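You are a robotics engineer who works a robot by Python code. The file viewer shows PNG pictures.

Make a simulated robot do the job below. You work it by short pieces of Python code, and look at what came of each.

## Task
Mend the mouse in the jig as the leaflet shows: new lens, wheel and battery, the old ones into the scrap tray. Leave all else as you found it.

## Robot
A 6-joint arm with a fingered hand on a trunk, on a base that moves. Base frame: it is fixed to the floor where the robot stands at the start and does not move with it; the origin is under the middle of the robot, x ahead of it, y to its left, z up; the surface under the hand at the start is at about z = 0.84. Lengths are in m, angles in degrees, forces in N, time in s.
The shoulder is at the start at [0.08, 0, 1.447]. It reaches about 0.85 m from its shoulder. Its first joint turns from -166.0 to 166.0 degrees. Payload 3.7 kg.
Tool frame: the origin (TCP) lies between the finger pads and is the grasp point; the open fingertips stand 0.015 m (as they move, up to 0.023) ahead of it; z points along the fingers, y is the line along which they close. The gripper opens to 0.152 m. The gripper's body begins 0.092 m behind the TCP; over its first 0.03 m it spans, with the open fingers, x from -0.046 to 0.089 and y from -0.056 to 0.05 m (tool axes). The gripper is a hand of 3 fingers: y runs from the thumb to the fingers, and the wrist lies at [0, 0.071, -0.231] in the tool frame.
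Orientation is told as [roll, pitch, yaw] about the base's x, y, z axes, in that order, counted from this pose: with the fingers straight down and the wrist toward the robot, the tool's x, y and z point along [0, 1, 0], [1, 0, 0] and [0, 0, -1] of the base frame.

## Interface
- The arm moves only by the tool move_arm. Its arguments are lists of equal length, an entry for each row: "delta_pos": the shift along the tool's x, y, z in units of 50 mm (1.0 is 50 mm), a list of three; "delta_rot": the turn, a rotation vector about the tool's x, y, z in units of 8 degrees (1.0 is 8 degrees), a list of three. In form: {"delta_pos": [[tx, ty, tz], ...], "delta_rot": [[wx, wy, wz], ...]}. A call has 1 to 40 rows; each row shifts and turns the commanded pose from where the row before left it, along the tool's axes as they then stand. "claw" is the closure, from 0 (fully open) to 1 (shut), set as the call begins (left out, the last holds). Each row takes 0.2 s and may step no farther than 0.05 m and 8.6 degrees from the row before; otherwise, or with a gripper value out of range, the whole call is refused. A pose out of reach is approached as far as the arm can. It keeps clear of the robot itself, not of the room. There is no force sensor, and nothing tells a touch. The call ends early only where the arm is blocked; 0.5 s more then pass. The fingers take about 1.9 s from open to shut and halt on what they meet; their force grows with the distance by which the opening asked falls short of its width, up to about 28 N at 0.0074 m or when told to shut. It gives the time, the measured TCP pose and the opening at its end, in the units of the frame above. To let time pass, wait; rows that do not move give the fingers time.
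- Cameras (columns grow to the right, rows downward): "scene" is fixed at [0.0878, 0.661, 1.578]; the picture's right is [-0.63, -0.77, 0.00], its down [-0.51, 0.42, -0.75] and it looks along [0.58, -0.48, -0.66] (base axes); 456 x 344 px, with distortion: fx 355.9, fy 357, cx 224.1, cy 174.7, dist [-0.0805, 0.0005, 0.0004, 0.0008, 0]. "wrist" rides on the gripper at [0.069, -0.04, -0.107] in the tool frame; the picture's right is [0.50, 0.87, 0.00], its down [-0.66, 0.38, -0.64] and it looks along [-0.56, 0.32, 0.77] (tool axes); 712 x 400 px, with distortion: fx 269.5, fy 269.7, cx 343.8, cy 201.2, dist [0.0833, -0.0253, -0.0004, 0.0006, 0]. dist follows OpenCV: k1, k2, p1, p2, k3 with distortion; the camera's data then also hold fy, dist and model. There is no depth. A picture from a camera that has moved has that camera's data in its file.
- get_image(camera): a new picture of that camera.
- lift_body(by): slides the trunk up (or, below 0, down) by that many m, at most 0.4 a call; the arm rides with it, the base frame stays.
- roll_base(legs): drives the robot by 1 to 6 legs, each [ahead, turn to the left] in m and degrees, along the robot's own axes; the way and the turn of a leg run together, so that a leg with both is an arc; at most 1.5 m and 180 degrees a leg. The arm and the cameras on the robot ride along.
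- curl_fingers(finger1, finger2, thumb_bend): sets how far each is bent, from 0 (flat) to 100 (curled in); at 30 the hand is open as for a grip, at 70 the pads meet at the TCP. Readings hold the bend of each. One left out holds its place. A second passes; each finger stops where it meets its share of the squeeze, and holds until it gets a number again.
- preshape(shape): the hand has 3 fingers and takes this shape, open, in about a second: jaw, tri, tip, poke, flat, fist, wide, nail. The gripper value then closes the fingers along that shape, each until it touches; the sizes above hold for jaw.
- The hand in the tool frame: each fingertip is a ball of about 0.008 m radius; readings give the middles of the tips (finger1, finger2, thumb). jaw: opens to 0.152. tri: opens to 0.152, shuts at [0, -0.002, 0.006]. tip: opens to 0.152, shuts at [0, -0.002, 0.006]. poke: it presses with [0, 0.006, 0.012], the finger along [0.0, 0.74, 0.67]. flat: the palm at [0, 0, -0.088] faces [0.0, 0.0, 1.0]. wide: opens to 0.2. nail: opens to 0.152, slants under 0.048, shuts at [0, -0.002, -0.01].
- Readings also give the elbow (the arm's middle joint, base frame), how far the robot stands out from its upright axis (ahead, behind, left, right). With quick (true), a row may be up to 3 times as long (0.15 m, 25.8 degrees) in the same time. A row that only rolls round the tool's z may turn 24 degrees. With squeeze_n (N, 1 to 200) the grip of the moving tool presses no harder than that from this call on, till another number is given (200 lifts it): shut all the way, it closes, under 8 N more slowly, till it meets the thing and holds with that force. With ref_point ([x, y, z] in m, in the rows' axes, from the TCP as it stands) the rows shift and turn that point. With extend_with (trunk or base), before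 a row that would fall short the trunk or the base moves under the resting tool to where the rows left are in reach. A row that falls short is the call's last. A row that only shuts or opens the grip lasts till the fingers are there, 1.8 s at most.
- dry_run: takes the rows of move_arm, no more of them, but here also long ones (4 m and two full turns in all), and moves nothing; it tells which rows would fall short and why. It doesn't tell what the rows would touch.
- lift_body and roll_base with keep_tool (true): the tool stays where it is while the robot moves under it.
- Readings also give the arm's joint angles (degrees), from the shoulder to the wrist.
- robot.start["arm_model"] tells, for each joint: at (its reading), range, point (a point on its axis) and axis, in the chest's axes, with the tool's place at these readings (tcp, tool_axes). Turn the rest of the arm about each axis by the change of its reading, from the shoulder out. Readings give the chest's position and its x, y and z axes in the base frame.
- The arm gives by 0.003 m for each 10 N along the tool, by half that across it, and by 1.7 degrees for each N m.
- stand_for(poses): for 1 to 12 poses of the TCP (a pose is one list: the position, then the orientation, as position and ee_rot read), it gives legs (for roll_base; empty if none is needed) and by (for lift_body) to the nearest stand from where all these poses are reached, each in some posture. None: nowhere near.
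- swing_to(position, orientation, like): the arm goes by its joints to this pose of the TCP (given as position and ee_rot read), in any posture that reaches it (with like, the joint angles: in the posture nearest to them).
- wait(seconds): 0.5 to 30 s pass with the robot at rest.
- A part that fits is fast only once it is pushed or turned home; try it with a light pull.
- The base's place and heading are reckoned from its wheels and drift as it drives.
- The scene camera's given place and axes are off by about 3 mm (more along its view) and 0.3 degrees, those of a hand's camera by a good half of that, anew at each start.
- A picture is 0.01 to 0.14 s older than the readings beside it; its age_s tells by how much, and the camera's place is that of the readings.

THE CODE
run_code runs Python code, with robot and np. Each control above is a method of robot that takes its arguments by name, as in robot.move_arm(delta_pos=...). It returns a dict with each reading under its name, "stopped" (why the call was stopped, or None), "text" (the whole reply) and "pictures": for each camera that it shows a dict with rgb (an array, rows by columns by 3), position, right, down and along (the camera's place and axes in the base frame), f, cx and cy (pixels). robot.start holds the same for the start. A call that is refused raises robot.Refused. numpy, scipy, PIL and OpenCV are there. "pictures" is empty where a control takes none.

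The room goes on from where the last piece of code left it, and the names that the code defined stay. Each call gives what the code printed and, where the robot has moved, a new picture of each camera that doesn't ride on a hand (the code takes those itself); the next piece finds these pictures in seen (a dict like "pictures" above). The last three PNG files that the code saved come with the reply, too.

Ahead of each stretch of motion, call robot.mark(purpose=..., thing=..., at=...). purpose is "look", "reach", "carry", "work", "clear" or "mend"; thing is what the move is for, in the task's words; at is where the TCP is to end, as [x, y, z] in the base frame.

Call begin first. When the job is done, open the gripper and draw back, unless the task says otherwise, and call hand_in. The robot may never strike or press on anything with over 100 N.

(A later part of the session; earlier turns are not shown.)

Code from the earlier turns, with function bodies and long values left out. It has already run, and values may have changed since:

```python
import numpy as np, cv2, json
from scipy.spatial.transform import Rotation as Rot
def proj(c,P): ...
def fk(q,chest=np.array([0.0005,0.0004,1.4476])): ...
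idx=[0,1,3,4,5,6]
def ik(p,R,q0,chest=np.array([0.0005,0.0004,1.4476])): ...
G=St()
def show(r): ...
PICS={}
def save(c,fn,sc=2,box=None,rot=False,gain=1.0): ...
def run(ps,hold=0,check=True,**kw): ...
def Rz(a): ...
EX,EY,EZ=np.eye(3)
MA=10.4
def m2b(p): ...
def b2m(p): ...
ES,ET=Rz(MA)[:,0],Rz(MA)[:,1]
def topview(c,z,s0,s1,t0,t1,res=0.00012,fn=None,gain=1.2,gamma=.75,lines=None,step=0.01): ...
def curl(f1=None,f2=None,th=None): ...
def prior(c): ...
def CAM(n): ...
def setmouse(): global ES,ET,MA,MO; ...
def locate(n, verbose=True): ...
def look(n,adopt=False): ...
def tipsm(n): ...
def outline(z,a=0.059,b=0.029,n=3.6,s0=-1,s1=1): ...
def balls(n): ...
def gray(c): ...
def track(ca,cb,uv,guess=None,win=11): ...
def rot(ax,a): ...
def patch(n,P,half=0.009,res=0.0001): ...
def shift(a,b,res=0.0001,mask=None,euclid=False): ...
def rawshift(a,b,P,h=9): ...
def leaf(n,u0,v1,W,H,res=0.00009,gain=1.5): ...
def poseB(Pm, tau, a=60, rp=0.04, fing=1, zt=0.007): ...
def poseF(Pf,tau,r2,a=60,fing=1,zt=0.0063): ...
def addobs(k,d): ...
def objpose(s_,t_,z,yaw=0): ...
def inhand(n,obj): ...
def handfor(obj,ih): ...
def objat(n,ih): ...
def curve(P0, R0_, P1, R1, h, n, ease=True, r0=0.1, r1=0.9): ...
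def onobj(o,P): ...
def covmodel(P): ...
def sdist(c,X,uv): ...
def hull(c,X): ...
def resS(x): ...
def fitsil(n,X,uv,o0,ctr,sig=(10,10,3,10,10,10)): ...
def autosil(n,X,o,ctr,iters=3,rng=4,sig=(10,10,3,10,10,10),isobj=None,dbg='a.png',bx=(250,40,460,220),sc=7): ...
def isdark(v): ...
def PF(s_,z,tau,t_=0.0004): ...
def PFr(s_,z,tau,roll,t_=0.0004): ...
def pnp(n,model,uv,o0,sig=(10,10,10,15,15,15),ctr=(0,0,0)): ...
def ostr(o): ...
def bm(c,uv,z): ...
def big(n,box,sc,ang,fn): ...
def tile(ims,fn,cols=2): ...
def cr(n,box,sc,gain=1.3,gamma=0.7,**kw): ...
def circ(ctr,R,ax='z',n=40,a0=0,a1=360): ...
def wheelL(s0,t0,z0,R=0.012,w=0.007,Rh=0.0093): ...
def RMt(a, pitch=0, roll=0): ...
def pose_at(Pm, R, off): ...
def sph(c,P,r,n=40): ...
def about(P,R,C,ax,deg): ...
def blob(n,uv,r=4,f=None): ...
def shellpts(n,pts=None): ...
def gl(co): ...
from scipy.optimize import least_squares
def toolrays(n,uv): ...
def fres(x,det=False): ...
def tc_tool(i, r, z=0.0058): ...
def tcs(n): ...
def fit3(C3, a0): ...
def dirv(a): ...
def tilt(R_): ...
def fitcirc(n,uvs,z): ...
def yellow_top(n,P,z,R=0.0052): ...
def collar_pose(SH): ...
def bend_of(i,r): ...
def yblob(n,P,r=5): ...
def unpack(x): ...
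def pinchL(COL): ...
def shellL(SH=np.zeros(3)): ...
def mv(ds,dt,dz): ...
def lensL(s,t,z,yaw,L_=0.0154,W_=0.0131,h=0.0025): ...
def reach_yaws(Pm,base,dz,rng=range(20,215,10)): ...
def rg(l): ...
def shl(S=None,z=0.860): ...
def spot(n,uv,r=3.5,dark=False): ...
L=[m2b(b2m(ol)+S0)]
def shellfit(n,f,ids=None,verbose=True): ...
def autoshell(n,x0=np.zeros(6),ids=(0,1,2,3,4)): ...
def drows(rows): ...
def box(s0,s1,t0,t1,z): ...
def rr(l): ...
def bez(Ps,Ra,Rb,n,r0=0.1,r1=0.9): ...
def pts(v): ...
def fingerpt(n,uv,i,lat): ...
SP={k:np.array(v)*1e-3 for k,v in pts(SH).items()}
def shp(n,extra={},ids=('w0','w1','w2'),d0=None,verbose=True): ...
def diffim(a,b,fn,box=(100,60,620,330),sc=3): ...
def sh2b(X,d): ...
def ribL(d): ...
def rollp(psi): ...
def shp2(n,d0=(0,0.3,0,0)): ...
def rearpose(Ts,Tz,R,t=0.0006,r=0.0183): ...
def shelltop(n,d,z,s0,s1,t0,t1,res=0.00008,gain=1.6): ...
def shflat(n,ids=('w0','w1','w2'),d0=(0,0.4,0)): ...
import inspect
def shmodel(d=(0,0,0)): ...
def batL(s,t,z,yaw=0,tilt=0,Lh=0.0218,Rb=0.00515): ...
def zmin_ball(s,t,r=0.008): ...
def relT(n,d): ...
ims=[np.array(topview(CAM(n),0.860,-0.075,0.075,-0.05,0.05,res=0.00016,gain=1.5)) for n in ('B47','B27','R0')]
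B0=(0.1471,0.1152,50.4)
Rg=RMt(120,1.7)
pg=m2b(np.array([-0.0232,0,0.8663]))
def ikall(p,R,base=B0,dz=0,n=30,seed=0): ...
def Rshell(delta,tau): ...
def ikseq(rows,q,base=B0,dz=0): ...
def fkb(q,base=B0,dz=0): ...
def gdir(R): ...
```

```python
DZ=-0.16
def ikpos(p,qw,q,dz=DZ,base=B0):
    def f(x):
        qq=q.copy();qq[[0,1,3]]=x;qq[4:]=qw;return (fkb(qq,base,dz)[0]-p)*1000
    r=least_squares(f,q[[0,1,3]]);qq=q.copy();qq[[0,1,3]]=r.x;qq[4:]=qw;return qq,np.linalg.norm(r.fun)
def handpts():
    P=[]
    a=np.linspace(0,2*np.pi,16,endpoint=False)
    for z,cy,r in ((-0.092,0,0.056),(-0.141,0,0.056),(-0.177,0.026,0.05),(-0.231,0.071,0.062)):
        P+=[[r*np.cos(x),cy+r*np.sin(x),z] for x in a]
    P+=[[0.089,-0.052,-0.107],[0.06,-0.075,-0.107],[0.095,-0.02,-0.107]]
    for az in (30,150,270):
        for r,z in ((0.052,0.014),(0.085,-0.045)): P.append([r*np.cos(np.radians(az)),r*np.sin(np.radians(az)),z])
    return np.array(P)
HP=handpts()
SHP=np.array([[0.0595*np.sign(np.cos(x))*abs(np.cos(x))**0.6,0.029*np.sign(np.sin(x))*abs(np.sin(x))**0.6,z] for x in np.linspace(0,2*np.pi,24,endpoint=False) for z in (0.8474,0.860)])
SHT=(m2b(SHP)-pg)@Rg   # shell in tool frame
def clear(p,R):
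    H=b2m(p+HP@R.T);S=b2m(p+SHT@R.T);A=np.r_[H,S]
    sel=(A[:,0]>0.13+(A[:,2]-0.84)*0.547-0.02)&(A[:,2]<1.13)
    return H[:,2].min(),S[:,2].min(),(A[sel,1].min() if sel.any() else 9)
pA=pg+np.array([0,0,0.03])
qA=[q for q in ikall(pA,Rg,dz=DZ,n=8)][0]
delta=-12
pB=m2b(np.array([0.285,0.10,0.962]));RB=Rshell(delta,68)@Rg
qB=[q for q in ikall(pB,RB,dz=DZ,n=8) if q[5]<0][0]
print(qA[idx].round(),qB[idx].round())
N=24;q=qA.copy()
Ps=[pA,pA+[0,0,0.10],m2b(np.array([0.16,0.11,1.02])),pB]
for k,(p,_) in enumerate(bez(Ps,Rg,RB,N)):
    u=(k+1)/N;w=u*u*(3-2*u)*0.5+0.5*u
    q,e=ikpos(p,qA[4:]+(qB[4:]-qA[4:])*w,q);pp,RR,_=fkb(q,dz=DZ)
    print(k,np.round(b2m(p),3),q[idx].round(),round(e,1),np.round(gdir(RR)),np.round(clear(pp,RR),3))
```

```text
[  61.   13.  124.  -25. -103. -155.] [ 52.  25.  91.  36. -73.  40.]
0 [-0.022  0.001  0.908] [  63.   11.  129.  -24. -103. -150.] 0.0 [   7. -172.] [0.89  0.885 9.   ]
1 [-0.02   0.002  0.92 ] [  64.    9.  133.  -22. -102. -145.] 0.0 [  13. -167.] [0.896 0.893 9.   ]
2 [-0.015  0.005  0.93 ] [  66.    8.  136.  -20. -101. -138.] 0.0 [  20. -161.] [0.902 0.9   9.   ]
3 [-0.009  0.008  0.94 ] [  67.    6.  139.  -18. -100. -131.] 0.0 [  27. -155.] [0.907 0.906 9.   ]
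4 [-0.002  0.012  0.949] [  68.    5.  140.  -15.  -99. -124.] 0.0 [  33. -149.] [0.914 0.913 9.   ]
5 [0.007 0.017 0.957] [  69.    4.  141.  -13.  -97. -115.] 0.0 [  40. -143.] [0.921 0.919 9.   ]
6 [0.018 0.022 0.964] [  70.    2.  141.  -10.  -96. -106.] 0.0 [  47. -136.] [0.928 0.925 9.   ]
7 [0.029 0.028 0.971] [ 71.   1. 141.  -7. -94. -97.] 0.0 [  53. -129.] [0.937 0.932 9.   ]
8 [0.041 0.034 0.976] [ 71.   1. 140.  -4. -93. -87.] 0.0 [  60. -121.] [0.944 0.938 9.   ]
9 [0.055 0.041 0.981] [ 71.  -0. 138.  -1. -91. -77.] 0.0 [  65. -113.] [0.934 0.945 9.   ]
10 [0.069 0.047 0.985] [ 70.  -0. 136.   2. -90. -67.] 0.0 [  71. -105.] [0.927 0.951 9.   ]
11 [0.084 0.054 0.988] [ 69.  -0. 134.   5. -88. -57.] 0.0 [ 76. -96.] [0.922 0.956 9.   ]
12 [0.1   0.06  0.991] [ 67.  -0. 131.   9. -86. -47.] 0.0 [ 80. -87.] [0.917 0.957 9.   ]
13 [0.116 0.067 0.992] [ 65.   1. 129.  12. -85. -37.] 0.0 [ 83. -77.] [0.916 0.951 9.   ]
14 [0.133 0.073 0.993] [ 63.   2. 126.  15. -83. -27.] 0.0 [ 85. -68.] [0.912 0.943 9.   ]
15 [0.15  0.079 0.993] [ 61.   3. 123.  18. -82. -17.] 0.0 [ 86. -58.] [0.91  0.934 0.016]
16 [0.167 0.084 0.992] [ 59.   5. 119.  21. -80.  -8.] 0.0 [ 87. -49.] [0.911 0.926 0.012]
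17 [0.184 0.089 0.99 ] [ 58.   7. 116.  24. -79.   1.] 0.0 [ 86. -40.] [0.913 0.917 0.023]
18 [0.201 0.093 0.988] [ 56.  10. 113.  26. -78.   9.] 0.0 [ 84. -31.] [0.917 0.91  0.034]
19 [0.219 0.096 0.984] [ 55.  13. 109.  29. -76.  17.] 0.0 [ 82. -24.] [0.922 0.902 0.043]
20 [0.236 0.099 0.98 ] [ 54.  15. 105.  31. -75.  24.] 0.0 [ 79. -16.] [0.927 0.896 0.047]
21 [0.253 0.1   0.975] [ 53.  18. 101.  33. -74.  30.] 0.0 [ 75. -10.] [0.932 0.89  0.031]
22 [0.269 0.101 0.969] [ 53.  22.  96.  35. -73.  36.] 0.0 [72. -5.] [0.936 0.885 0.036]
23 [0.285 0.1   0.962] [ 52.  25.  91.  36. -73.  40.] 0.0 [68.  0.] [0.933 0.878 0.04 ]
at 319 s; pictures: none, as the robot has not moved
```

```python
def carry_rows(pA,pB,N=30,delta=-12,tauB=65,Ps=None):
    Ps=Ps or [pA,pA+[0,0,0.085],m2b(np.array([0.15,0.115,1.0])),pB]
    out=[]
    for k,(p,_) in enumerate(bez(Ps,Rg,Rg,N)):
        u=(k+1)/N; w=np.clip((u-0.04)/0.96,0,1); w=0.6*w+0.4*w*w*(3-2*w)
        psi=(-180+delta)*w
        x=np.clip(-psi/130,0,1); tau=(tauB-10)*np.sin(x*np.pi/2)+10*w
        out.append((p,rot(EZ,psi)@rot(ET,tau)@Rg))
    return out
for DZ in (-0.12,-0.15):
    qA=[q for q in ikall(pA,Rg,dz=DZ,n=8)][0]
    rows=carry_rows(pA,pB)
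    prev=Rg
    for k,((p,R),(q,e)) in enumerate(zip(rows,ikseq(rows,qA,dz=DZ))):
        st=np.degrees(Rot.from_matrix(prev.T@R).magnitude());prev=R
        if k%2==1: print(k,np.round(b2m(p),3),q[idx].round(),round(e,1),np.round(gdir(R)),np.round(clear(p,R),3),round(st,1))
    r2=[(m2b(np.array([0.29,0.10,0.95])),Rshell(-12,t)@Rg) for t in (75,85,95,100,105,110)]
    for (p,R),(q,e) in zip(r2,ikseq(r2,q,dz=DZ)): print('  ',q[idx].round(),round(e,1),np.round(gdir(R)),np.round(clear(p,R),3))
```

```text
1 [-0.021  0.001  0.912] [  60.   12.  118.  -28. -101. -151.] 0.0 [2. 0.] [0.897 0.89  9.   ] 4.2
3 [-0.014  0.006  0.927] [  58.   20.  110.  -36. -111. -147.] 0.0 [9. 0.] [0.908 0.895 9.   ] 6.3
5 [-0.004  0.012  0.939] [  57.   26.   98.  -40. -115. -141.] 23.3 [18.  0.] [0.918 0.896 9.   ] 7.3
7 [0.01 0.02 0.95] [  59.   45.   57.  -36. -115. -128.] 57.5 [26.  0.] [0.926 0.897 9.   ] 8.1
9 [0.027 0.029 0.96 ] [  62.   66.   14.  -25. -115. -106.] 37.7 [35.  0.] [0.933 0.896 9.   ] 8.5
11 [0.046 0.04  0.967] [  65.   71.    2.  -13. -114.  -94.] 14.7 [44.  0.] [0.939 0.896 9.   ] 8.7
13 [0.068 0.05  0.973] [  69.   70.    2.    0. -115.  -84.] 14.0 [51.  0.] [0.944 0.897 9.   ] 8.6
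15 [0.093 0.061 0.977] [  72.   69.    2.   14. -115.  -72.] 17.9 [56.  0.] [0.948 0.898 9.   ] 8.4
17 [0.118 0.071 0.98 ] [  74.   67.    2.   27. -115.  -60.] 22.2 [60.  0.] [0.95  0.899 9.   ] 8.1
19 [0.145 0.081 0.981] [  74.   66.    2.   38. -111.  -49.] 40.4 [62.  0.] [0.951 0.899 0.052] 7.7
21 [0.173 0.089 0.98 ] [  73.   65.    2.   46. -105.  -40.] 59.8 [63.  0.] [0.951 0.898 0.053] 7.3
23 [0.201 0.095 0.978] [ 71.  64.   2.  53. -97. -33.] 77.1 [63.  0.] [0.948 0.896 0.054] 6.8
25 [0.229 0.1   0.974] [ 68.  63.   2.  59. -87. -26.] 90.2 [64.  0.] [0.945 0.892 0.019] 6.1
27 [0.258 0.101 0.969] [ 65.  62.   2.  63. -75. -20.] 97.0 [65.  0.] [0.939 0.886 0.031] 5.3
29 [0.285 0.1   0.962] [ 60.  61.   2.  66. -61. -13.] 95.2 [65.  0.] [0.933 0.879 0.04 ] 4.3
   [ 58.  51.   2.  96. -50. -50.] 81.0 [75.  0.] [0.917 0.865 0.039]
   [ 55.  47.   2. 116. -49. -72.] 63.8 [85.  0.] [0.9   0.866 0.038]
   [ 54.  44.   2. 127. -51. -85.] 42.5 [95.  0.] [0.878 0.868 0.036]
   [ 53.  44.   2. 131. -52. -90.] 31.0 [100.   0.] [0.867 0.87  0.035]
   [ 53.  43.   2. 134. -54. -94.] 19.2 [105.   0.] [0.856 0.872 0.034]
   [ 52.  42.   2. 136. -55. -98.] 7.2 [110.   0.] [0.84  0.874 0.033]
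1 [-0.021  0.001  0.912] [  60.   15.  122.  -29. -107. -154.] 0.0 [2. 0.] [0.897 0.89  9.   ] 4.2
3 [-0.014  0.006  0.927] [  57.   22.  113.  -37. -115. -150.] 4.1 [9. 0.] [0.908 0.895 9.   ] 6.3
5 [-0.004  0.012  0.939] [  56.   27.  101.  -43. -115. -144.] 40.4 [18.  0.] [0.918 0.896 9.   ] 7.3
7 [0.01 0.02 0.95] [  59.   60.   30.  -34. -115. -122.] 70.8 [26.  0.] [0.926 0.897 9.   ] 8.1
9 [0.027 0.029 0.96 ] [  62.   74.    2.  -24. -112. -105.] 41.5 [35.  0.] [0.933 0.896 9.   ] 8.5
11 [0.046 0.04  0.967] [  66.   74.    2.  -13. -115.  -96.] 24.5 [44.  0.] [0.939 0.896 9.   ] 8.7
13 [0.068 0.05  0.973] [  70.   73.    2.    1. -115.  -86.] 32.8 [51.  0.] [0.944 0.897 9.   ] 8.6
15 [0.093 0.061 0.977] [  72.   71.    2.   15. -115.  -74.] 36.8 [56.  0.] [0.948 0.898 9.   ] 8.4
17 [0.118 0.071 0.98 ] [  74.   69.    2.   28. -115.  -61.] 35.9 [60.  0.] [0.95  0.899 9.   ] 8.1
19 [0.145 0.081 0.981] [  74.   69.    2.   38. -115.  -48.] 47.5 [62.  0.] [0.951 0.899 0.052] 7.7
21 [0.173 0.089 0.98 ] [  73.   68.    2.   46. -108.  -38.] 67.2 [63.  0.] [0.951 0.898 0.053] 7.3
23 [0.201 0.095 0.978] [  71.   67.    2.   53. -100.  -30.] 84.9 [63.  0.] [0.948 0.896 0.054] 6.8
25 [0.229 0.1   0.974] [ 68.  66.   2.  57. -91. -22.] 98.5 [64.  0.] [0.945 0.892 0.019] 6.1
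27 [0.258 0.101 0.969] [ 65.  66.   2.  61. -80. -15.] 106.0 [65.  0.] [0.939 0.886 0.031] 5.3
29 [0.285 0.1   0.962] [ 60.  66.   2.  61. -67.  -6.] 105.3 [65.  0.] [0.933 0.879 0.04 ] 4.3
   [ 59.  54.   2.  92. -55. -46.] 95.1 [75.  0.] [0.917 0.865 0.039]
   [ 56.  48.   2. 114. -52. -71.] 78.7 [85.  0.] [0.9   0.866 0.038]
   [ 54.  46.   2. 126. -53. -85.] 57.4 [95.  0.] [0.878 0.868 0.036]
   [ 54.  45.   2. 131. -54. -90.] 45.8 [100.   0.] [0.867 0.87  0.035]
   [ 53.  44.   2. 134. -56. -95.] 34.0 [105.   0.] [0.856 0.872 0.034]
   [ 53.  44.   2. 136. -57. -98.] 21.8 [110.   0.] [0.84  0.874 0.033]
at 319 s; pictures: none, as the robot has not moved
```

```python
DZ=-0.15
pA=pg+np.array([0,0,0.025])
qA=ikall(pA,Rg,dz=DZ,n=8)[0]
pB=m2b(np.array([0.292,0.088,0.965]));RB=Rshell(0,62)@Rg
qB=[q for q in ikall(pB,RB,dz=DZ,n=12) if q[5]<0][0]
print(qA[idx].round(),qB[idx].round())
def plan_carry(pA,qA,pB,qB,Ps,N=30,tmax=55,lam=3.0):
    q=qA.copy();out=[]
    for k,(p,_) in enumerate(bez(Ps,Rg,Rg,N)):
        u=(k+1)/N;w=np.clip((u-0.03)/0.97,0,1);w=0.3*w*w*(3-2*w)+0.7*w
        ql=qA+(qB-qA)*w; tm=tmax+(gdir(fkb(qB,dz=DZ)[1])[0]+0.5-tmax)*np.clip((u-0.75)/0.25,0,1)
        def f(x):
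            qq=ql.copy();qq[[0,1,3,4,5]]=x;pp,RR,_=fkb(qq,dz=DZ)
            return np.r_[(pp-p)*20000,x[3]-ql[4],x[4]-ql[5],lam*np.logaddexp(0,(gdir(RR)[0]-tm-3)/2)*2*(u<1)]
        x0=q[[0,1,3,4,5]].copy();x0[4]=max(x0[4],-111)
        r=least_squares(f,x0,bounds=([-160,-60,5,-160,-111.5],[160,120,145,160,50]))
        q=ql.copy();q[[0,1,3,4,5]]=r.x;out.append(q.copy())
    return out
Ps=[pA,pA+[0,0,0.075],m2b(np.array([0.13,0.10,0.995])),pB]
QS=plan_carry(pA,qA,pB,qB,Ps)
prev=Rg
for k,q in enumerate(QS):
    p,R,_=fkb(q,dz=DZ);st=np.degrees(Rot.from_matrix(prev.T@R).magnitude());prev=R
    print(k,np.round(b2m(p),3),q[idx].round(),np.round(gdir(R)),np.round(clear(p,R),3),round(st,1))
r2=[(m2b(np.array([0.30,0.086,0.952])),Rshell(0,t)@Rg) for t in (75,85,95,100,105,110)]
for (p,R),(q,e) in zip(r2,ikseq(r2,QS[-1],dz=DZ)): print('  ',q[idx].round(),round(e,1),np.round(gdir(R)),np.round(clear(p,R),3))
```

```text
[  61.   11.  122.  -25. -100. -153.] [ 58.  33.  80.  45. -86.  29.]
0 [-0.023  0.     0.899] [  61.   11.  124.  -25. -100. -153.] [  2. 168.] [0.884 0.878 9.   ] 2.0
1 [-0.021  0.001  0.906] [  63.    9.  128.  -23. -100. -148.] [   7. -168.] [0.887 0.882 9.   ] 6.6
2 [-0.019  0.003  0.912] [  64.    8.  130.  -21. -100. -143.] [  12. -160.] [0.89  0.886 9.   ] 6.6
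3 [-0.015  0.005  0.919] [  66.    7.  132.  -19.  -99. -138.] [  18. -155.] [0.892 0.889 9.   ] 6.7
4 [-0.011  0.007  0.925] [  67.    6.  134.  -17.  -99. -132.] [  23. -150.] [0.896 0.893 9.   ] 6.7
5 [-0.006  0.01   0.931] [  69.    5.  135.  -15.  -98. -127.] [  28. -145.] [0.899 0.897 9.   ] 6.8
6 [-0.     0.014  0.936] [  70.    4.  136.  -12.  -98. -120.] [  33. -140.] [0.904 0.9   9.   ] 6.9
7 [0.007 0.017 0.941] [  71.    4.  137.  -10.  -97. -114.] [  38. -135.] [0.909 0.904 9.   ] 7.0
8 [0.014 0.021 0.946] [  72.    3.  137.   -7.  -97. -107.] [  43. -129.] [0.914 0.908 9.   ] 7.1
9 [0.023 0.025 0.95 ] [  73.    2.  136.   -5.  -96. -101.] [  48. -124.] [0.92  0.913 9.   ] 7.2
10 [0.031 0.03  0.955] [ 73.   2. 136.  -2. -96. -94.] [  53. -118.] [0.924 0.917 9.   ] 7.3
11 [0.041 0.034 0.958] [ 73.   2. 135.  -0. -96. -87.] [  57. -113.] [0.924 0.922 9.   ] 7.0
12 [0.051 0.039 0.962] [ 72.   3. 134.   0. -98. -80.] [  59. -107.] [0.924 0.926 9.   ] 6.6
13 [0.062 0.044 0.965] [  70.    5.  133.    0. -102.  -72.] [  60. -101.] [0.923 0.93  9.   ] 6.7
14 [0.074 0.048 0.968] [  69.    7.  131.    2. -105.  -65.] [ 61. -94.] [0.923 0.933 9.   ] 6.9
15 [0.086 0.053 0.97 ] [  68.    9.  129.    3. -108.  -58.] [ 61. -88.] [0.922 0.934 9.   ] 6.9
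16 [0.098 0.058 0.972] [  67.   11.  126.    6. -111.  -51.] [ 62. -81.] [0.922 0.931 9.   ] 6.9
17 [0.111 0.062 0.974] [  65.   12.  125.    7. -111.  -44.] [ 63. -76.] [0.921 0.929 9.   ] 5.9
18 [0.124 0.066 0.975] [  64.   13.  123.    9. -111.  -37.] [ 64. -71.] [0.919 0.926 9.   ] 5.9
19 [0.138 0.071 0.976] [  63.   15.  120.   12. -111.  -30.] [ 64. -66.] [0.918 0.922 9.   ] 6.2
20 [0.152 0.074 0.976] [  62.   17.  117.   15. -111.  -23.] [ 65. -59.] [ 0.918  0.917 -0.001] 6.5
21 [0.167 0.078 0.977] [  62.   19.  113.   19. -111.  -16.] [ 64. -53.] [0.919 0.912 0.004] 6.8
22 [0.182 0.081 0.977] [  62.   22.  109.   24. -111.   -9.] [ 64. -45.] [0.922 0.907 0.011] 7.4
23 [0.197 0.083 0.976] [  62.   24.  104.   28. -111.   -3.] [ 63. -37.] [0.925 0.902 0.019] 7.5
24 [0.212 0.086 0.975] [  62.   25.  100.   32. -107.    3.] [ 63. -31.] [0.927 0.898 0.027] 7.0
25 [0.228 0.087 0.974] [  61.   26.   97.   35. -103.    9.] [ 64. -25.] [ 0.93   0.894 -0.002] 7.2
26 [0.244 0.088 0.972] [ 60.  28.  93.  38. -99.  15.] [ 64. -18.] [0.931 0.891 0.001] 7.3
27 [0.26  0.089 0.97 ] [ 60.  29.  89.  41. -94.  20.] [ 64. -12.] [0.933 0.888 0.006] 7.3
28 [0.276 0.089 0.968] [ 59.  30.  85.  43. -89.  25.] [64. -6.] [0.935 0.886 0.01 ] 7.0
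29 [0.292 0.088 0.965] [ 58.  33.  80.  45. -86.  29.] [62.  0.] [0.935 0.883 0.014] 6.4
   [ 59.  28.  75.  52. -71.  13.] 0.0 [75.  0.] [0.919 0.867 0.012]
   [ 60.  26.  71.  61. -62.  -1.] 0.0 [85.  0.] [0.902 0.868 0.012]
   [ 60.  25.  63.  75. -55. -21.] 0.0 [95.  0.] [0.88  0.87  0.012]
   [ 60.  26.  56.  84. -54. -33.] 0.0 [100.   0.] [0.869 0.872 0.012]
   [ 60.  29.  48.  94. -54. -47.] 0.0 [105.   0.] [0.858 0.874 0.012]
   [ 60.  33.  36. 104. -56. -62.] 0.0 [110.   0.] [0.842 0.876 0.012]
at 319 s; pictures: none, as the robot has not moved
```

```python
pt=pg+mv(0,0,0.028)
robot.mark(purpose='mend',thing='old battery and old lens (tip them out of the shell)',at=list(map(float,pt)))
p0=G.p.copy()
run(bez([p0,p0+mv(0,0,0.016),pt+mv(0,0.008,0.002),pt],G.R,Rg,6,r0=0.1,r1=1.0),squeeze_n=15)
r=robot.lift_body(by=-0.15,keep_tool=True);G.last=r;show(r)
curl(46.5,47,47)
look('S0');print(np.round(tipsm('S0')*1000,1))
save(PICS['S0'],'s0.png',sc=2,gain=1.3)
```

```text
t 320.8 pos [0.5472, 0.064, 0.8933] rot [1.1, -1.1, 130.3] w 0.0 q [61.3, 2.5, 0.0, 99.1, -25.2, -71.8, -140.0] chest 1.4479 stopped None
  err mm [ 1.2  0.8 -1. ] deg [ 0.43 -0.12 -0.09] tips [[0.0058, 0.0049, 0.0055], [-0.028, 0.0165, 0.0066], [0.0004, -0.0093, 0.006]] bend [71.0, 57.0, 69.0]
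t 323.7 pos [0.5457, 0.065, 0.8955] rot [1.1, -1.1, 130.5] w 0.0 q [61.3, 11.3, 0.0, 123.0, -24.4, -101.5, -153.7] chest 1.2979 stopped None
  err mm [-0.3  1.8  1.2] deg [ 0.43 -0.12  0.11] tips [[0.0058, 0.0049, 0.0055], [-0.028, 0.0165, 0.0066], [0.0004, -0.0093, 0.006]] bend [71.0, 57.0, 69.0]
t 325.0 pos [0.5458, 0.065, 0.8951] rot [1.1, -1.2, 130.4] w 0.0411 q [61.3, 11.2, 0.0, 122.9, -24.4, -101.4, -153.6] chest 1.298 stopped None
  err mm [-0.2  1.8  0.8] deg [ 0.51 -0.06  0.01] tips [[0.0221, 0.0124, 0.0075], [-0.0457, 0.0264, 0.006], [0.0, -0.0395, 0.0065]] bend [61.0, 47.0, 55.0]
[(61.0, np.float64(0.0253), 0.0075), (47.0, np.float64(0.0528), 0.006), (55.0, np.float64(0.0395), 0.0065)]
S0 {'jFL': array([0.5, 0.6])}
 located S0 corr [ 0.2 -0.4 -0.2 -0.3  0.1 -0.4] cost 0.9 mouse frame [-0.0227  0.0011  0.894 ] rot [  1.1   -1.21 119.97] off G [ 0.3  1.1 -0.3]
[[-48.3   0.8 887.2]
 [  3.5  46.8 887.7]
 [ -3.2 -33.1 886.7]]
at 325 s; pictures: scene, s0.png
```

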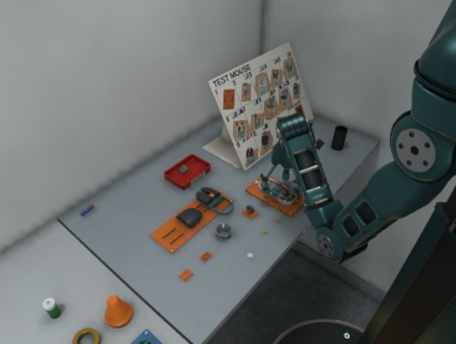

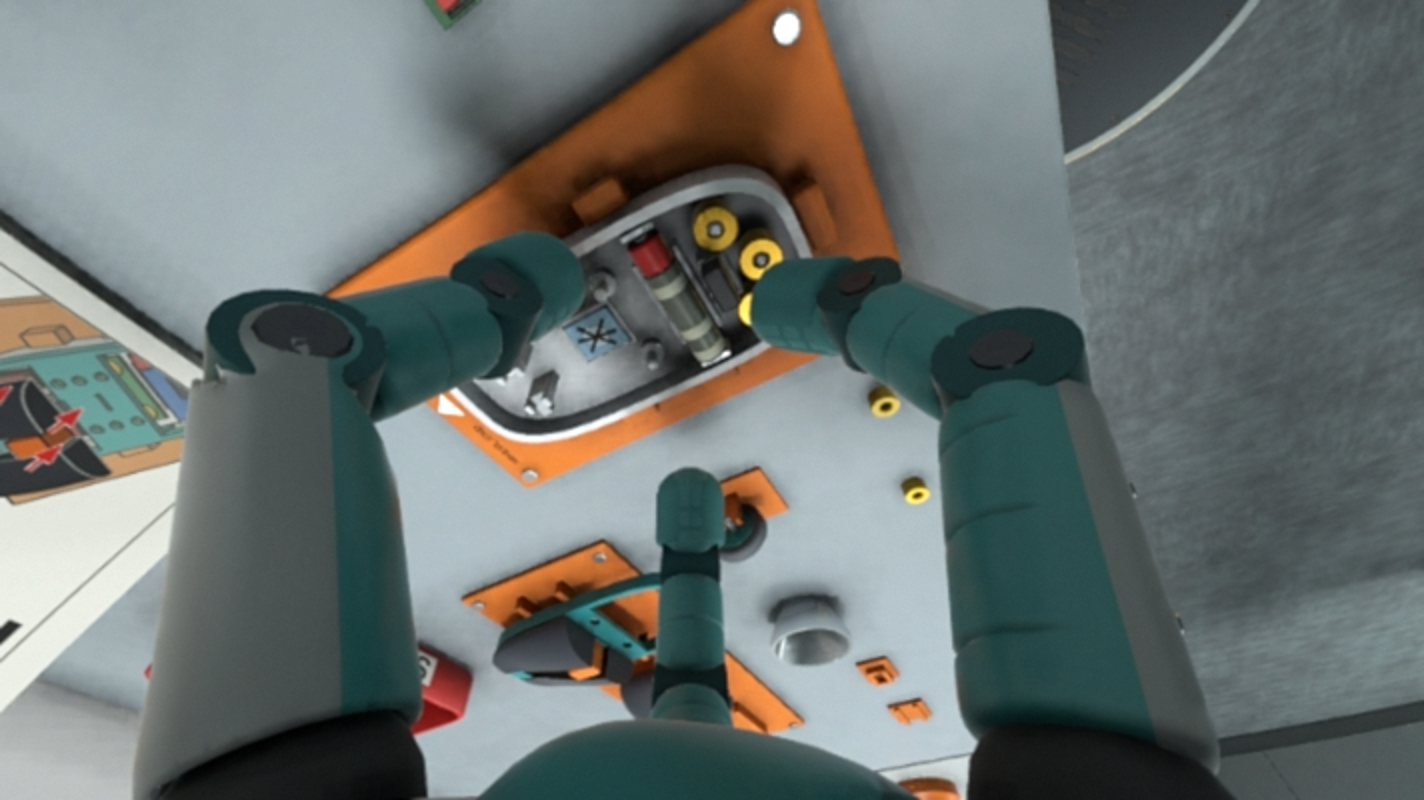

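```python
robot.mark(purpose='reach',thing='shell',at=list(map(float,pg)))
pe=pg+mv(0,-0.0006,0)
run([(pe+mv(0,0,z),Rg) for z in (0.022,0.014)])
T=np.array(G.last['fingertips']);rr_=np.hypot(T[:,0],T[:,1]);print(rr_)
assert rr_.min()>0.049
run([(pe+mv(0,0,z),Rg) for z in (0.007,0.002,0.0)])
look('S1');print(np.round(tipsm('S1')*1000,1));print(shflat('S1'))
save(PICS['S1'],'s1.png',sc=2,gain=1.3)
```

```text
t 325.9 pos [0.5471, 0.0647, 0.8806] rot [1.1, -1.2, 130.5] w 0.0712 q [61.3, 9.9, 0.0, 121.1, -24.1, -98.5, -152.3] chest 1.298 stopped None
  err mm [1.  2.1 0.3] deg [ 0.51 -0.06  0.11] tips [[0.0414, 0.0243, 0.0072], [-0.0457, 0.0264, 0.006], [0.0003, -0.0518, 0.0057]] bend [49.0, 47.0, 47.0]
[0.048  0.0528 0.0518]
Traceback (most recent call last):
  File "code275", line 5, in <module>
    assert rr_.min()>0.049
           ^^^^^^^^^^^^^^^
AssertionError
at 326 s; pictures: scene
```

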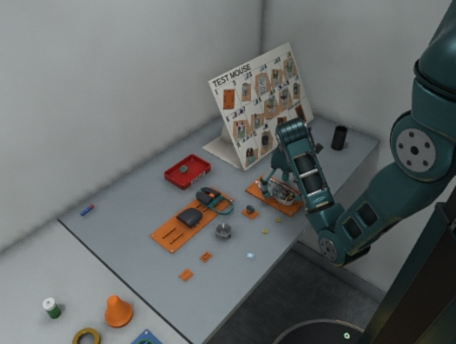

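```python
pe=pg+mv(-0.0005,-0.001,0)
run([(pe+mv(0,0,z),Rg) for z in (0.008,0.003,0.0)])
look('S1');print(np.round(tipsm('S1')*1000,1));print(shflat('S1'))
save(PICS['S1'],'s1.png',sc=2,gain=1.3)
```

```text
t 327.0 pos [0.5457, 0.0649, 0.8663] rot [1.1, -1.2, 130.4] w 0.0765 q [61.3, 8.4, 0.0, 119.6, -24.0, -95.8, -151.1] chest 1.298 stopped None
  err mm [0.  2.8 0. ] deg [ 0.51 -0.06  0.01] tips [[0.0455, 0.027, 0.0062], [-0.0457, 0.0264, 0.006], [0.0003, -0.0518, 0.0057]] bend [46.0, 47.0, 47.0]
S1 {'jFL': array([-0.3, -0.4]), 'jRL': array([-1.2, -0.5])}
 located S1 corr [-0.4  0.1  0.5  0.2  0.2 -0.3] cost 1.4 mouse frame [-0.0239  0.0014  0.8656] rot [  1.07  -1.26 119.94] off G [-0.6  2.3 -0.7]
[[-76.9   2.1 860.8]
 [  2.4  47.2 859.3]
 [  1.6 -43.6 858.8]]
[-1.1817  5.8015  0.      4.1253]
at 327 s; pictures: scene, s1.png
```

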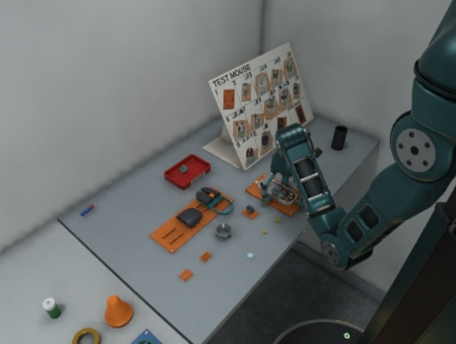

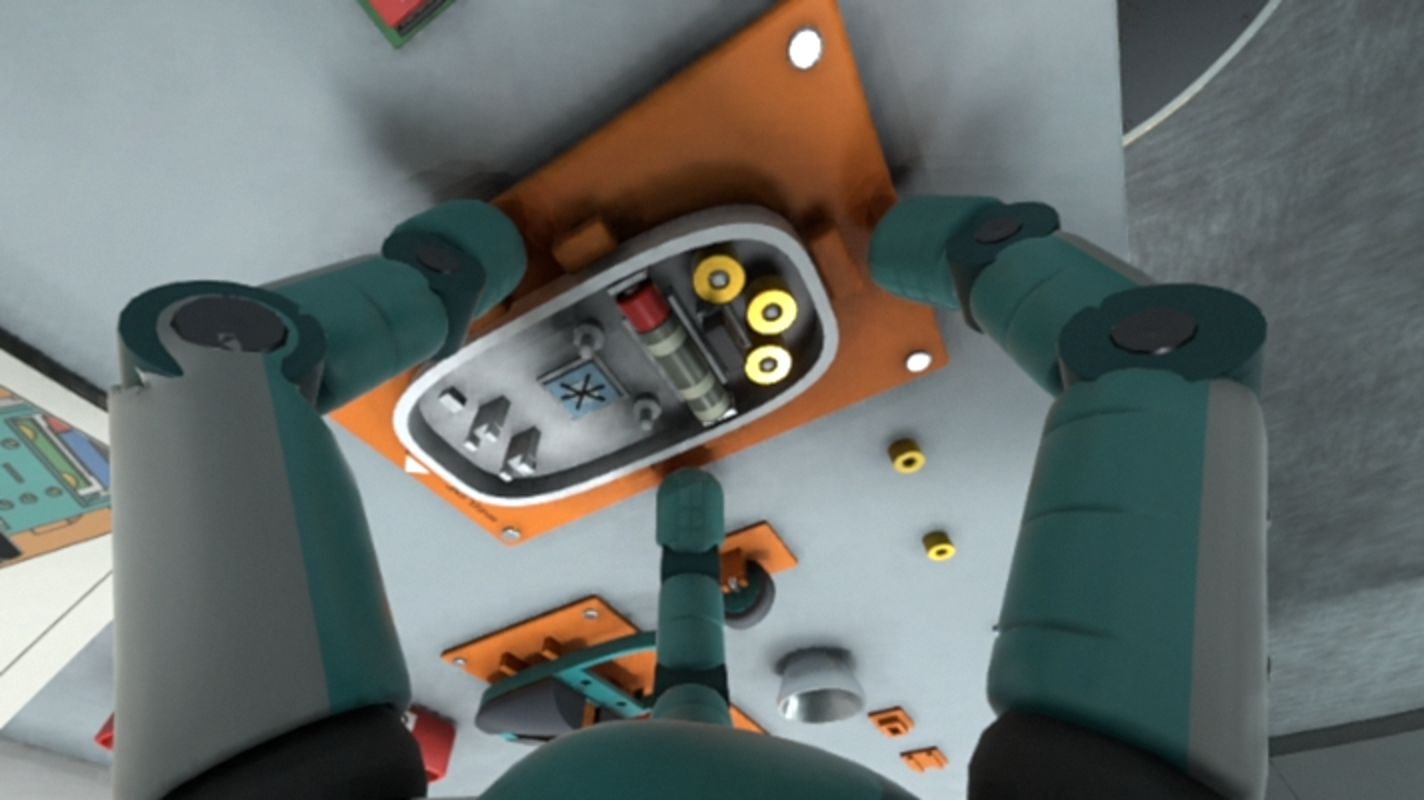

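```python
robot.mark(purpose='reach',thing='shell',at=list(map(float,pg)))
run([(G.p+mv(0.0003,-0.001,0.0007),Rg)],squeeze_n=14)
curl(55.5,56.5,56.5)
r=robot.wait(seconds=0.5);G.last=r;print(r['fingertips'],r['bend'])
look('S2');print(np.round(tipsm('S2')*1000,1))
save(PICS['S2'],'s2.png',sc=2,gain=1.3)
```

```text
t 327.5 pos [0.5469, 0.0632, 0.8661] rot [1.1, -1.2, 130.4] w 0.0765 q [61.5, 8.6, 0.0, 119.3, -23.9, -95.6, -151.2] chest 1.298 stopped None
  err mm [ 0.7  2.  -0.9] deg [ 0.51 -0.06  0.01] tips [[0.0455, 0.027, 0.0062], [-0.0457, 0.0264, 0.006], [0.0003, -0.0518, 0.0057]] bend [46.0, 47.0, 47.0]
t 328.8 pos [0.5473, 0.0616, 0.868] rot [1.2, -1.0, 130.3] w 0.0554 q [61.5, 8.8, 0.0, 119.4, -24.1, -95.8, -151.4] chest 1.2968 stopped None
  err mm [1.1 0.4 1. ] deg [ 0.29 -0.11 -0.08] tips [[0.039, 0.0222, 0.0065], [-0.0371, 0.0219, 0.007], [0.0001, -0.0376, 0.0074]] bend [51.0, 51.0, 56.0]
[(51.0, np.float64(0.0449), 0.0065), (51.0, np.float64(0.0431), 0.007), (56.0, np.float64(0.0376), 0.0074)]
[[0.039, 0.0222, 0.0065], [-0.0371, 0.0219, 0.007], [0.0001, -0.0376, 0.0074]] [51.0, 51.0, 56.0]
S2 {'jFL': array([0. , 0.1]), 'jRL': array([ 0.4, -0.3]), 'jRR': array([ 0.6, -0.7])}
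 located S2 corr [ 0.2  0.2 -0.2 -0.1  0.3  0. ] cost 0.5 mouse frame [-0.0228 -0.0023  0.8676] rot [  1.18  -0.96 119.94] off G [ 0.6 -0.2  0.6]
[[-67.9  -2.5 862.3]
 [ -1.8  35.3 860.2]
 [ -4.4 -34.9 859.6]]
at 329 s; pictures: scene, s2.png
```

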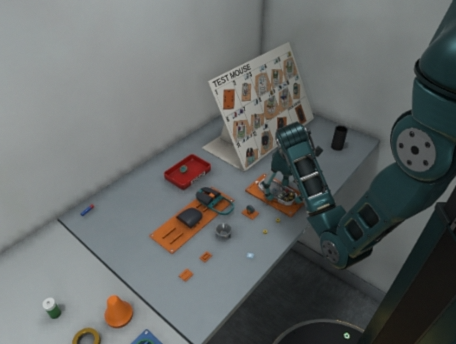

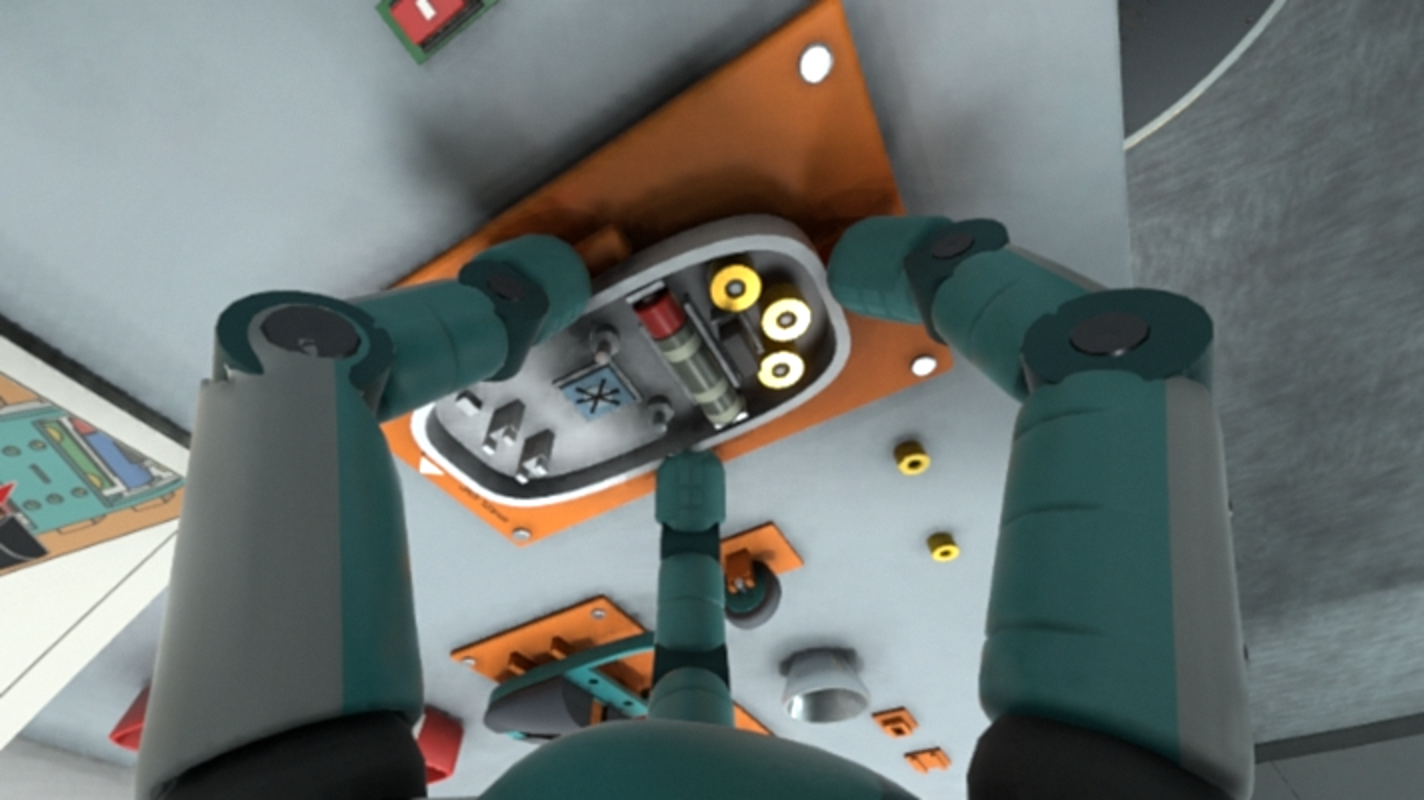

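```python
p0=G.p.copy()
robot.mark(purpose='carry',thing='shell',at=list(map(float,p0+mv(0,0,0.018))))
run([(p0+mv(0,0,z),Rg) for z in (0.002,0.005,0.009,0.014,0.018)],hold=1)
look('S3');print(np.round(tipsm('S3')*1000,1))
tile([cr('S2',(190,90,470,270),3,gain=1.2),cr('S3',(190,90,470,270),3,gain=1.2)],'s3.png')
```

```text
t 330.5 pos [0.548, 0.0612, 0.8846] rot [1.2, -1.0, 130.3] w 0.0472 q [61.5, 10.3, 0.0, 121.6, -24.2, -99.2, -152.9] chest 1.2968 stopped None
  err mm [ 1.8 -0.  -0.4] deg [ 0.29 -0.11 -0.08] tips [[0.032, 0.0184, 0.0052], [-0.035, 0.0196, 0.0085], [0.0002, -0.0352, 0.0055]] bend [55.0, 53.0, 56.0]
S3 {'jRR': array([-2.4, -1.4])}
 located S3 corr [-0.8  0.8  0.2  0.1  0.3 -0.5] cost 3.5 mouse frame [-0.0229 -0.0016  0.8843] rot [  1.19  -1.01 119.9 ] off G [ 0.4  0.5 -0.7]
[[-59.9  -1.6 880.1]
 [ -2.5  32.9 875.4]
 [ -5.7 -32.2 878.2]]
at 331 s; pictures: scene, s3.png
```

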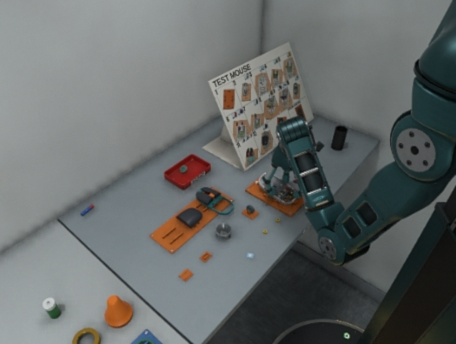

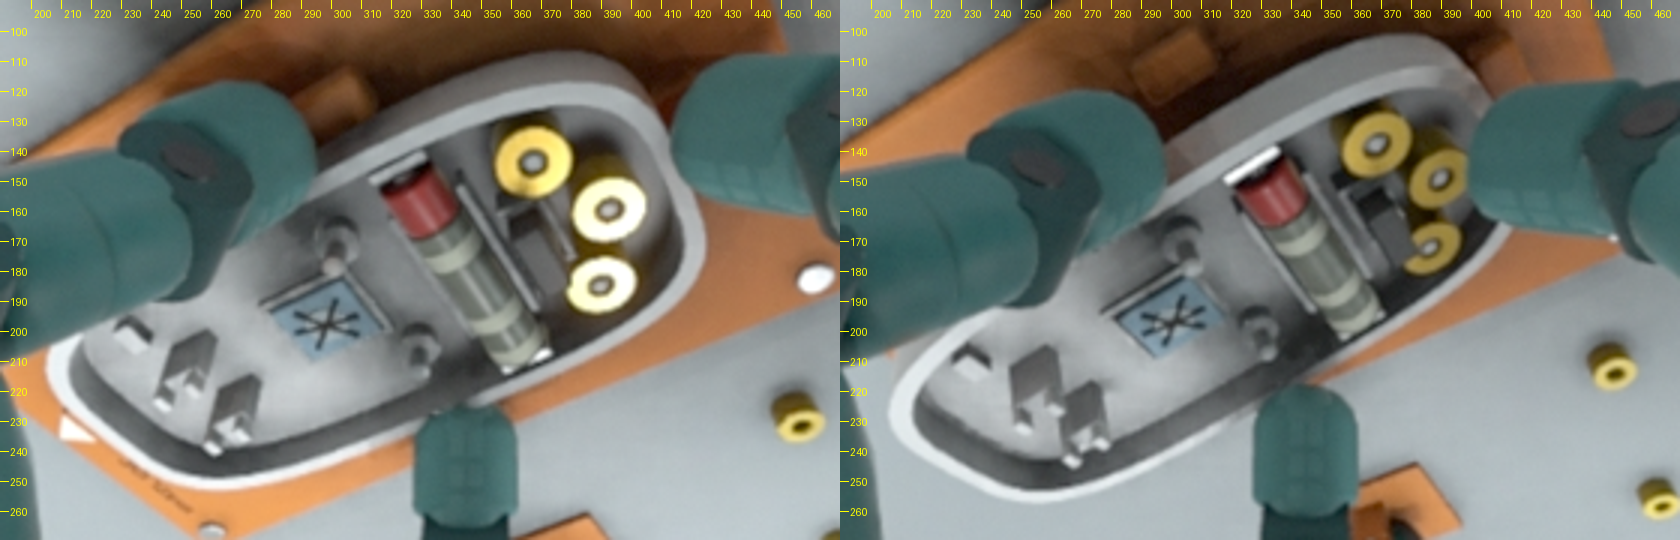

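```python
look('S4')
tile([cr('S3',(190,90,470,270),3,gain=1.2),cr('S4',(190,90,470,270),3,gain=1.2)],'s3.png')
```

```text
S4 {'jRR': array([-2.4, -1.4])}
 located S4 corr [-0.8  0.8  0.2  0.1  0.3 -0.5] cost 3.5 mouse frame [-0.0229 -0.0016  0.8843] rot [  1.19  -1.01 119.9 ] off G [ 0.4  0.5 -0.7]
at 331 s; pictures: s3.png
```

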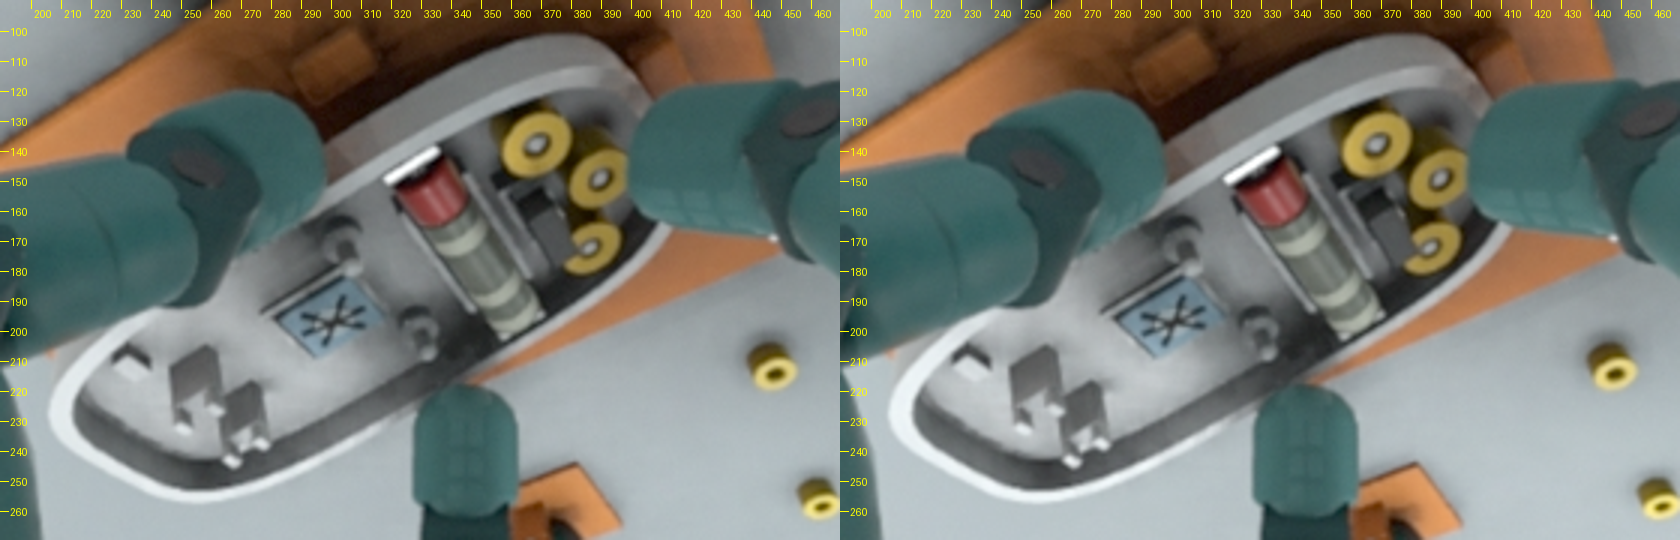

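```python
SP['lc']=np.array([0.0087,0,0.8545])
SC=np.array([0,0,0.855])
def shX(x,P): return (np.array(P,float)-SC)@Rot.from_rotvec(np.radians(x[3:])).as_matrix().T+SC+x[:3]*1e-3
def shfit6(n,obs,x0=np.zeros(6),refine=True):
    ks=list(obs);uv=np.array([spot(n,obs[k],2.5) if (refine and k[0] in 'p') else obs[k] for k in ks],float)
    r=least_squares(lambda x:(proj(CAM(n),m2b(shX(x,[SP[k] for k in ks])))-uv).ravel(),x0)
    print(n,r.x.round(2),np.abs(r.fun).max().round(2));return r.x
def shmodel6(x):
    Ls=[];a=np.linspace(0,2*np.pi,40);C=np.c_[np.cos(a),np.sin(a),0*a]
    for k in ('w0','w1','w2'): Ls.append(m2b(shX(x,SP[k]+0.006*C)))
    for k in ('pL','pR'): Ls.append(m2b(shX(x,SP[k]+0.0015*C)))
    Ls.append(m2b(shX(x,[SP[k] for k in ('qRR','qFR','qFL','qRL','qRR')])))
    Ls.append(m2b(shX(x,[SP['FR'],SP['FL']])));Ls.append(m2b(shX(x,[SP['RR'],SP['RL']])))
    Ls.append(m2b(shX(x,b2m(L[0]))))
    return Ls
x4=shfit6('S4',dict(w0=(368.2,137.8),w1=(389.5,148.8),w2=(386.2,171.8),pR=(306.5,177.2),pL=(331.5,205.5),lc=(301.5,196.8),qFR=(276.2,193.8)),np.array([0,0,12,0,-10,0.]))
x2=shfit6('S2',dict(w0=(367.3,143.5),w1=(392.7,159.5),w2=(389.7,185),pR=(301,178.5),pL=(329.3,212.3),lc=(298.5,197.8),qFR=(276,190.5)))
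print(np.round(shX(x4,[[-0.0595,0,0.8474],[0.0595,0,0.8474],[0,0.029,0.860],[0,-0.029,0.860]])*1000,1))
def invsh(x,P): return (np.array(P)-SC-x[:3]*1e-3)@Rot.from_rotvec(np.radians(x[3:])).as_matrix()+SC
print(np.round(invsh(x4,tipsm('S4'))*1000,1));print(np.round(invsh(x2,tipsm('S2'))*1000,1))
tile([cr('S2',(190,90,470,270),3,gain=1.2,lines=shmodel6(x2)),cr('S4',(190,90,470,270),3,gain=1.2,lines=shmodel6(x4))],'s3.png')
```

```text
S4 [ -0.73   1.71  13.02 -13.03 -10.29  -2.24] 1.18
S2 [-0.88 -0.01  0.02 -2.23  0.77 -1.39] 1.53
[[-57.9   1.1 849.9]
 [ 59.1  -1.1 871.5]
 [  0.1  31.1 866.4]
 [ -3.3 -25.4 879.2]]
[[-56.   -9.4 876. ]
 [ -1.   28.6 869.5]
 [ -2.4 -35.5 857.9]]
[[-67.   -4.4 861.2]
 [ -1.9  35.  861.5]
 [ -2.7 -35.1 858.1]]
at 331 s; pictures: s3.png
```

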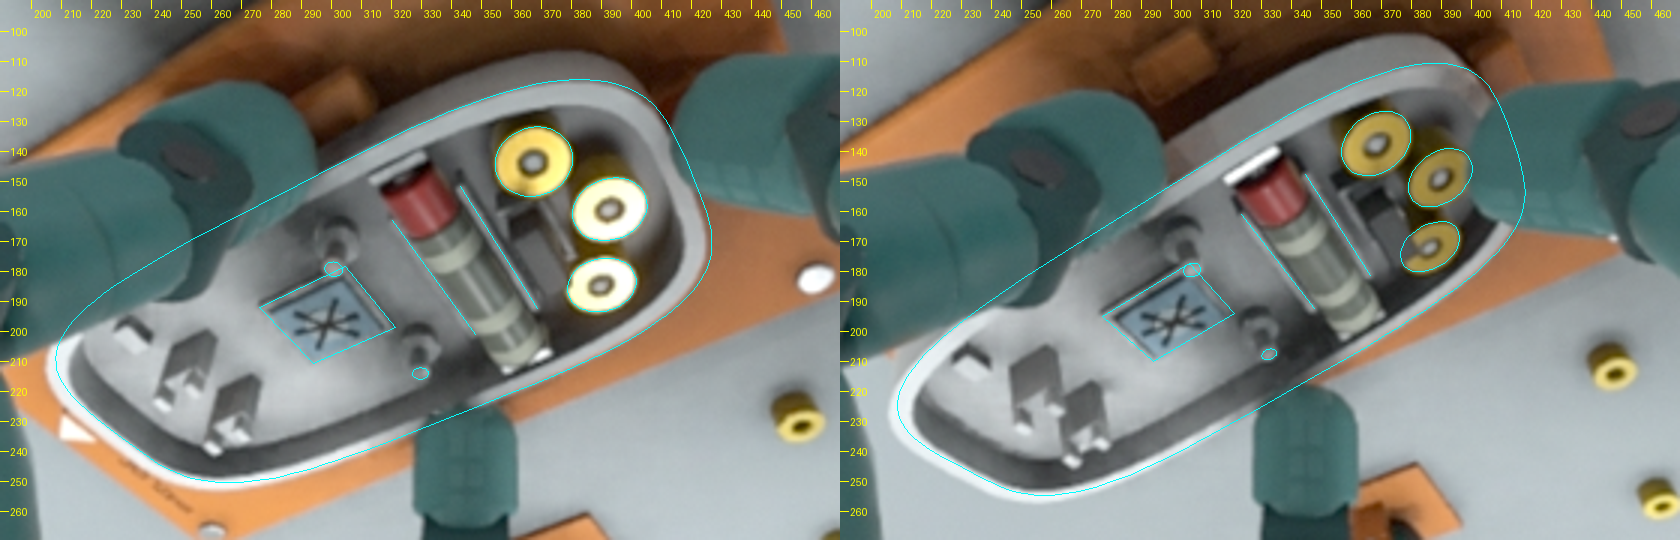

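```python
def hand_for_shell(x_now,x_goal,p,R):
    Rm=Rz(MA)
    Ra=Rot.from_rotvec(np.radians(x_now[3:])).as_matrix();Rb=Rot.from_rotvec(np.radians(x_goal[3:])).as_matrix()
    pm=shX(x_goal,invsh(x_now,b2m(p)))
    return m2b(pm),Rm@Rb@Ra.T@Rm.T@R
xg=np.array([-0.4,0.2,0.6,-2.0,-0.3,-1.2])
rows=[hand_for_shell(x4,x4+(xg-x4)*u,G.p,G.R) for u in (0.15,0.35,0.55,0.75,0.9,1.0)]
print([np.round(b2m(p)*1000,1).tolist() for p,R in rows]);print(drows(rows))
robot.mark(purpose='mend',thing='shell',at=list(map(float,rows[-1][0])))
run(rows,hold=1)
look('S5');print(np.round(tipsm('S5')*1000,1))
tile([cr('S5',(170,70,490,290),4,gain=1.2,lines=shmodel6(np.zeros(6)))],'s5.png',cols=1)
```

```text
[[-22.9, -2.8, 883.6], [-22.2, -3.8, 881.7], [-21.5, -4.9, 879.7], [-20.8, -6.0, 877.7], [-20.2, -6.9, 876.2], [-19.8, -7.4, 875.1]]
(6, 'every row is in reach\nfingertips at the last pose, as now bent (base frame): [[0.515, 0.051, 0.878], [0.563, 0.097, 0.87], [0.572, 0.033, 0.86]]')
t 332.0 pos [0.5518, 0.0569, 0.8752] rot [4.0, -15.7, 130.7] w 0.0469 q [66.6, 19.2, 0.0, 107.9, -16.4, -107.2, -156.5] chest 1.2968 stopped None
  err mm [1.1 0.4 0.1] deg [ 0.46 -0.15 -0.28] tips [[0.032, 0.0184, 0.0052], [-0.035, 0.0196, 0.0085], [0.0, -0.0341, 0.0066]] bend [55.0, 53.0, 56.0]
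S5 {'jFL': array([ 0.5, -0.2])}
 located S5 corr [ 0.2 -0.1  0.1  0.  -0.1 -0.2] cost 0.3 mouse frame [-0.019  -0.0074  0.8752] rot [  3.97 -15.72 120.26] off G [0.8 0.1 0.1]
[[-56.2  -7.7 877.3]
 [ -0.3  28.7 870. ]
 [ -3.7 -34.5 859.6]]
at 332 s; pictures: scene, s5.png
```

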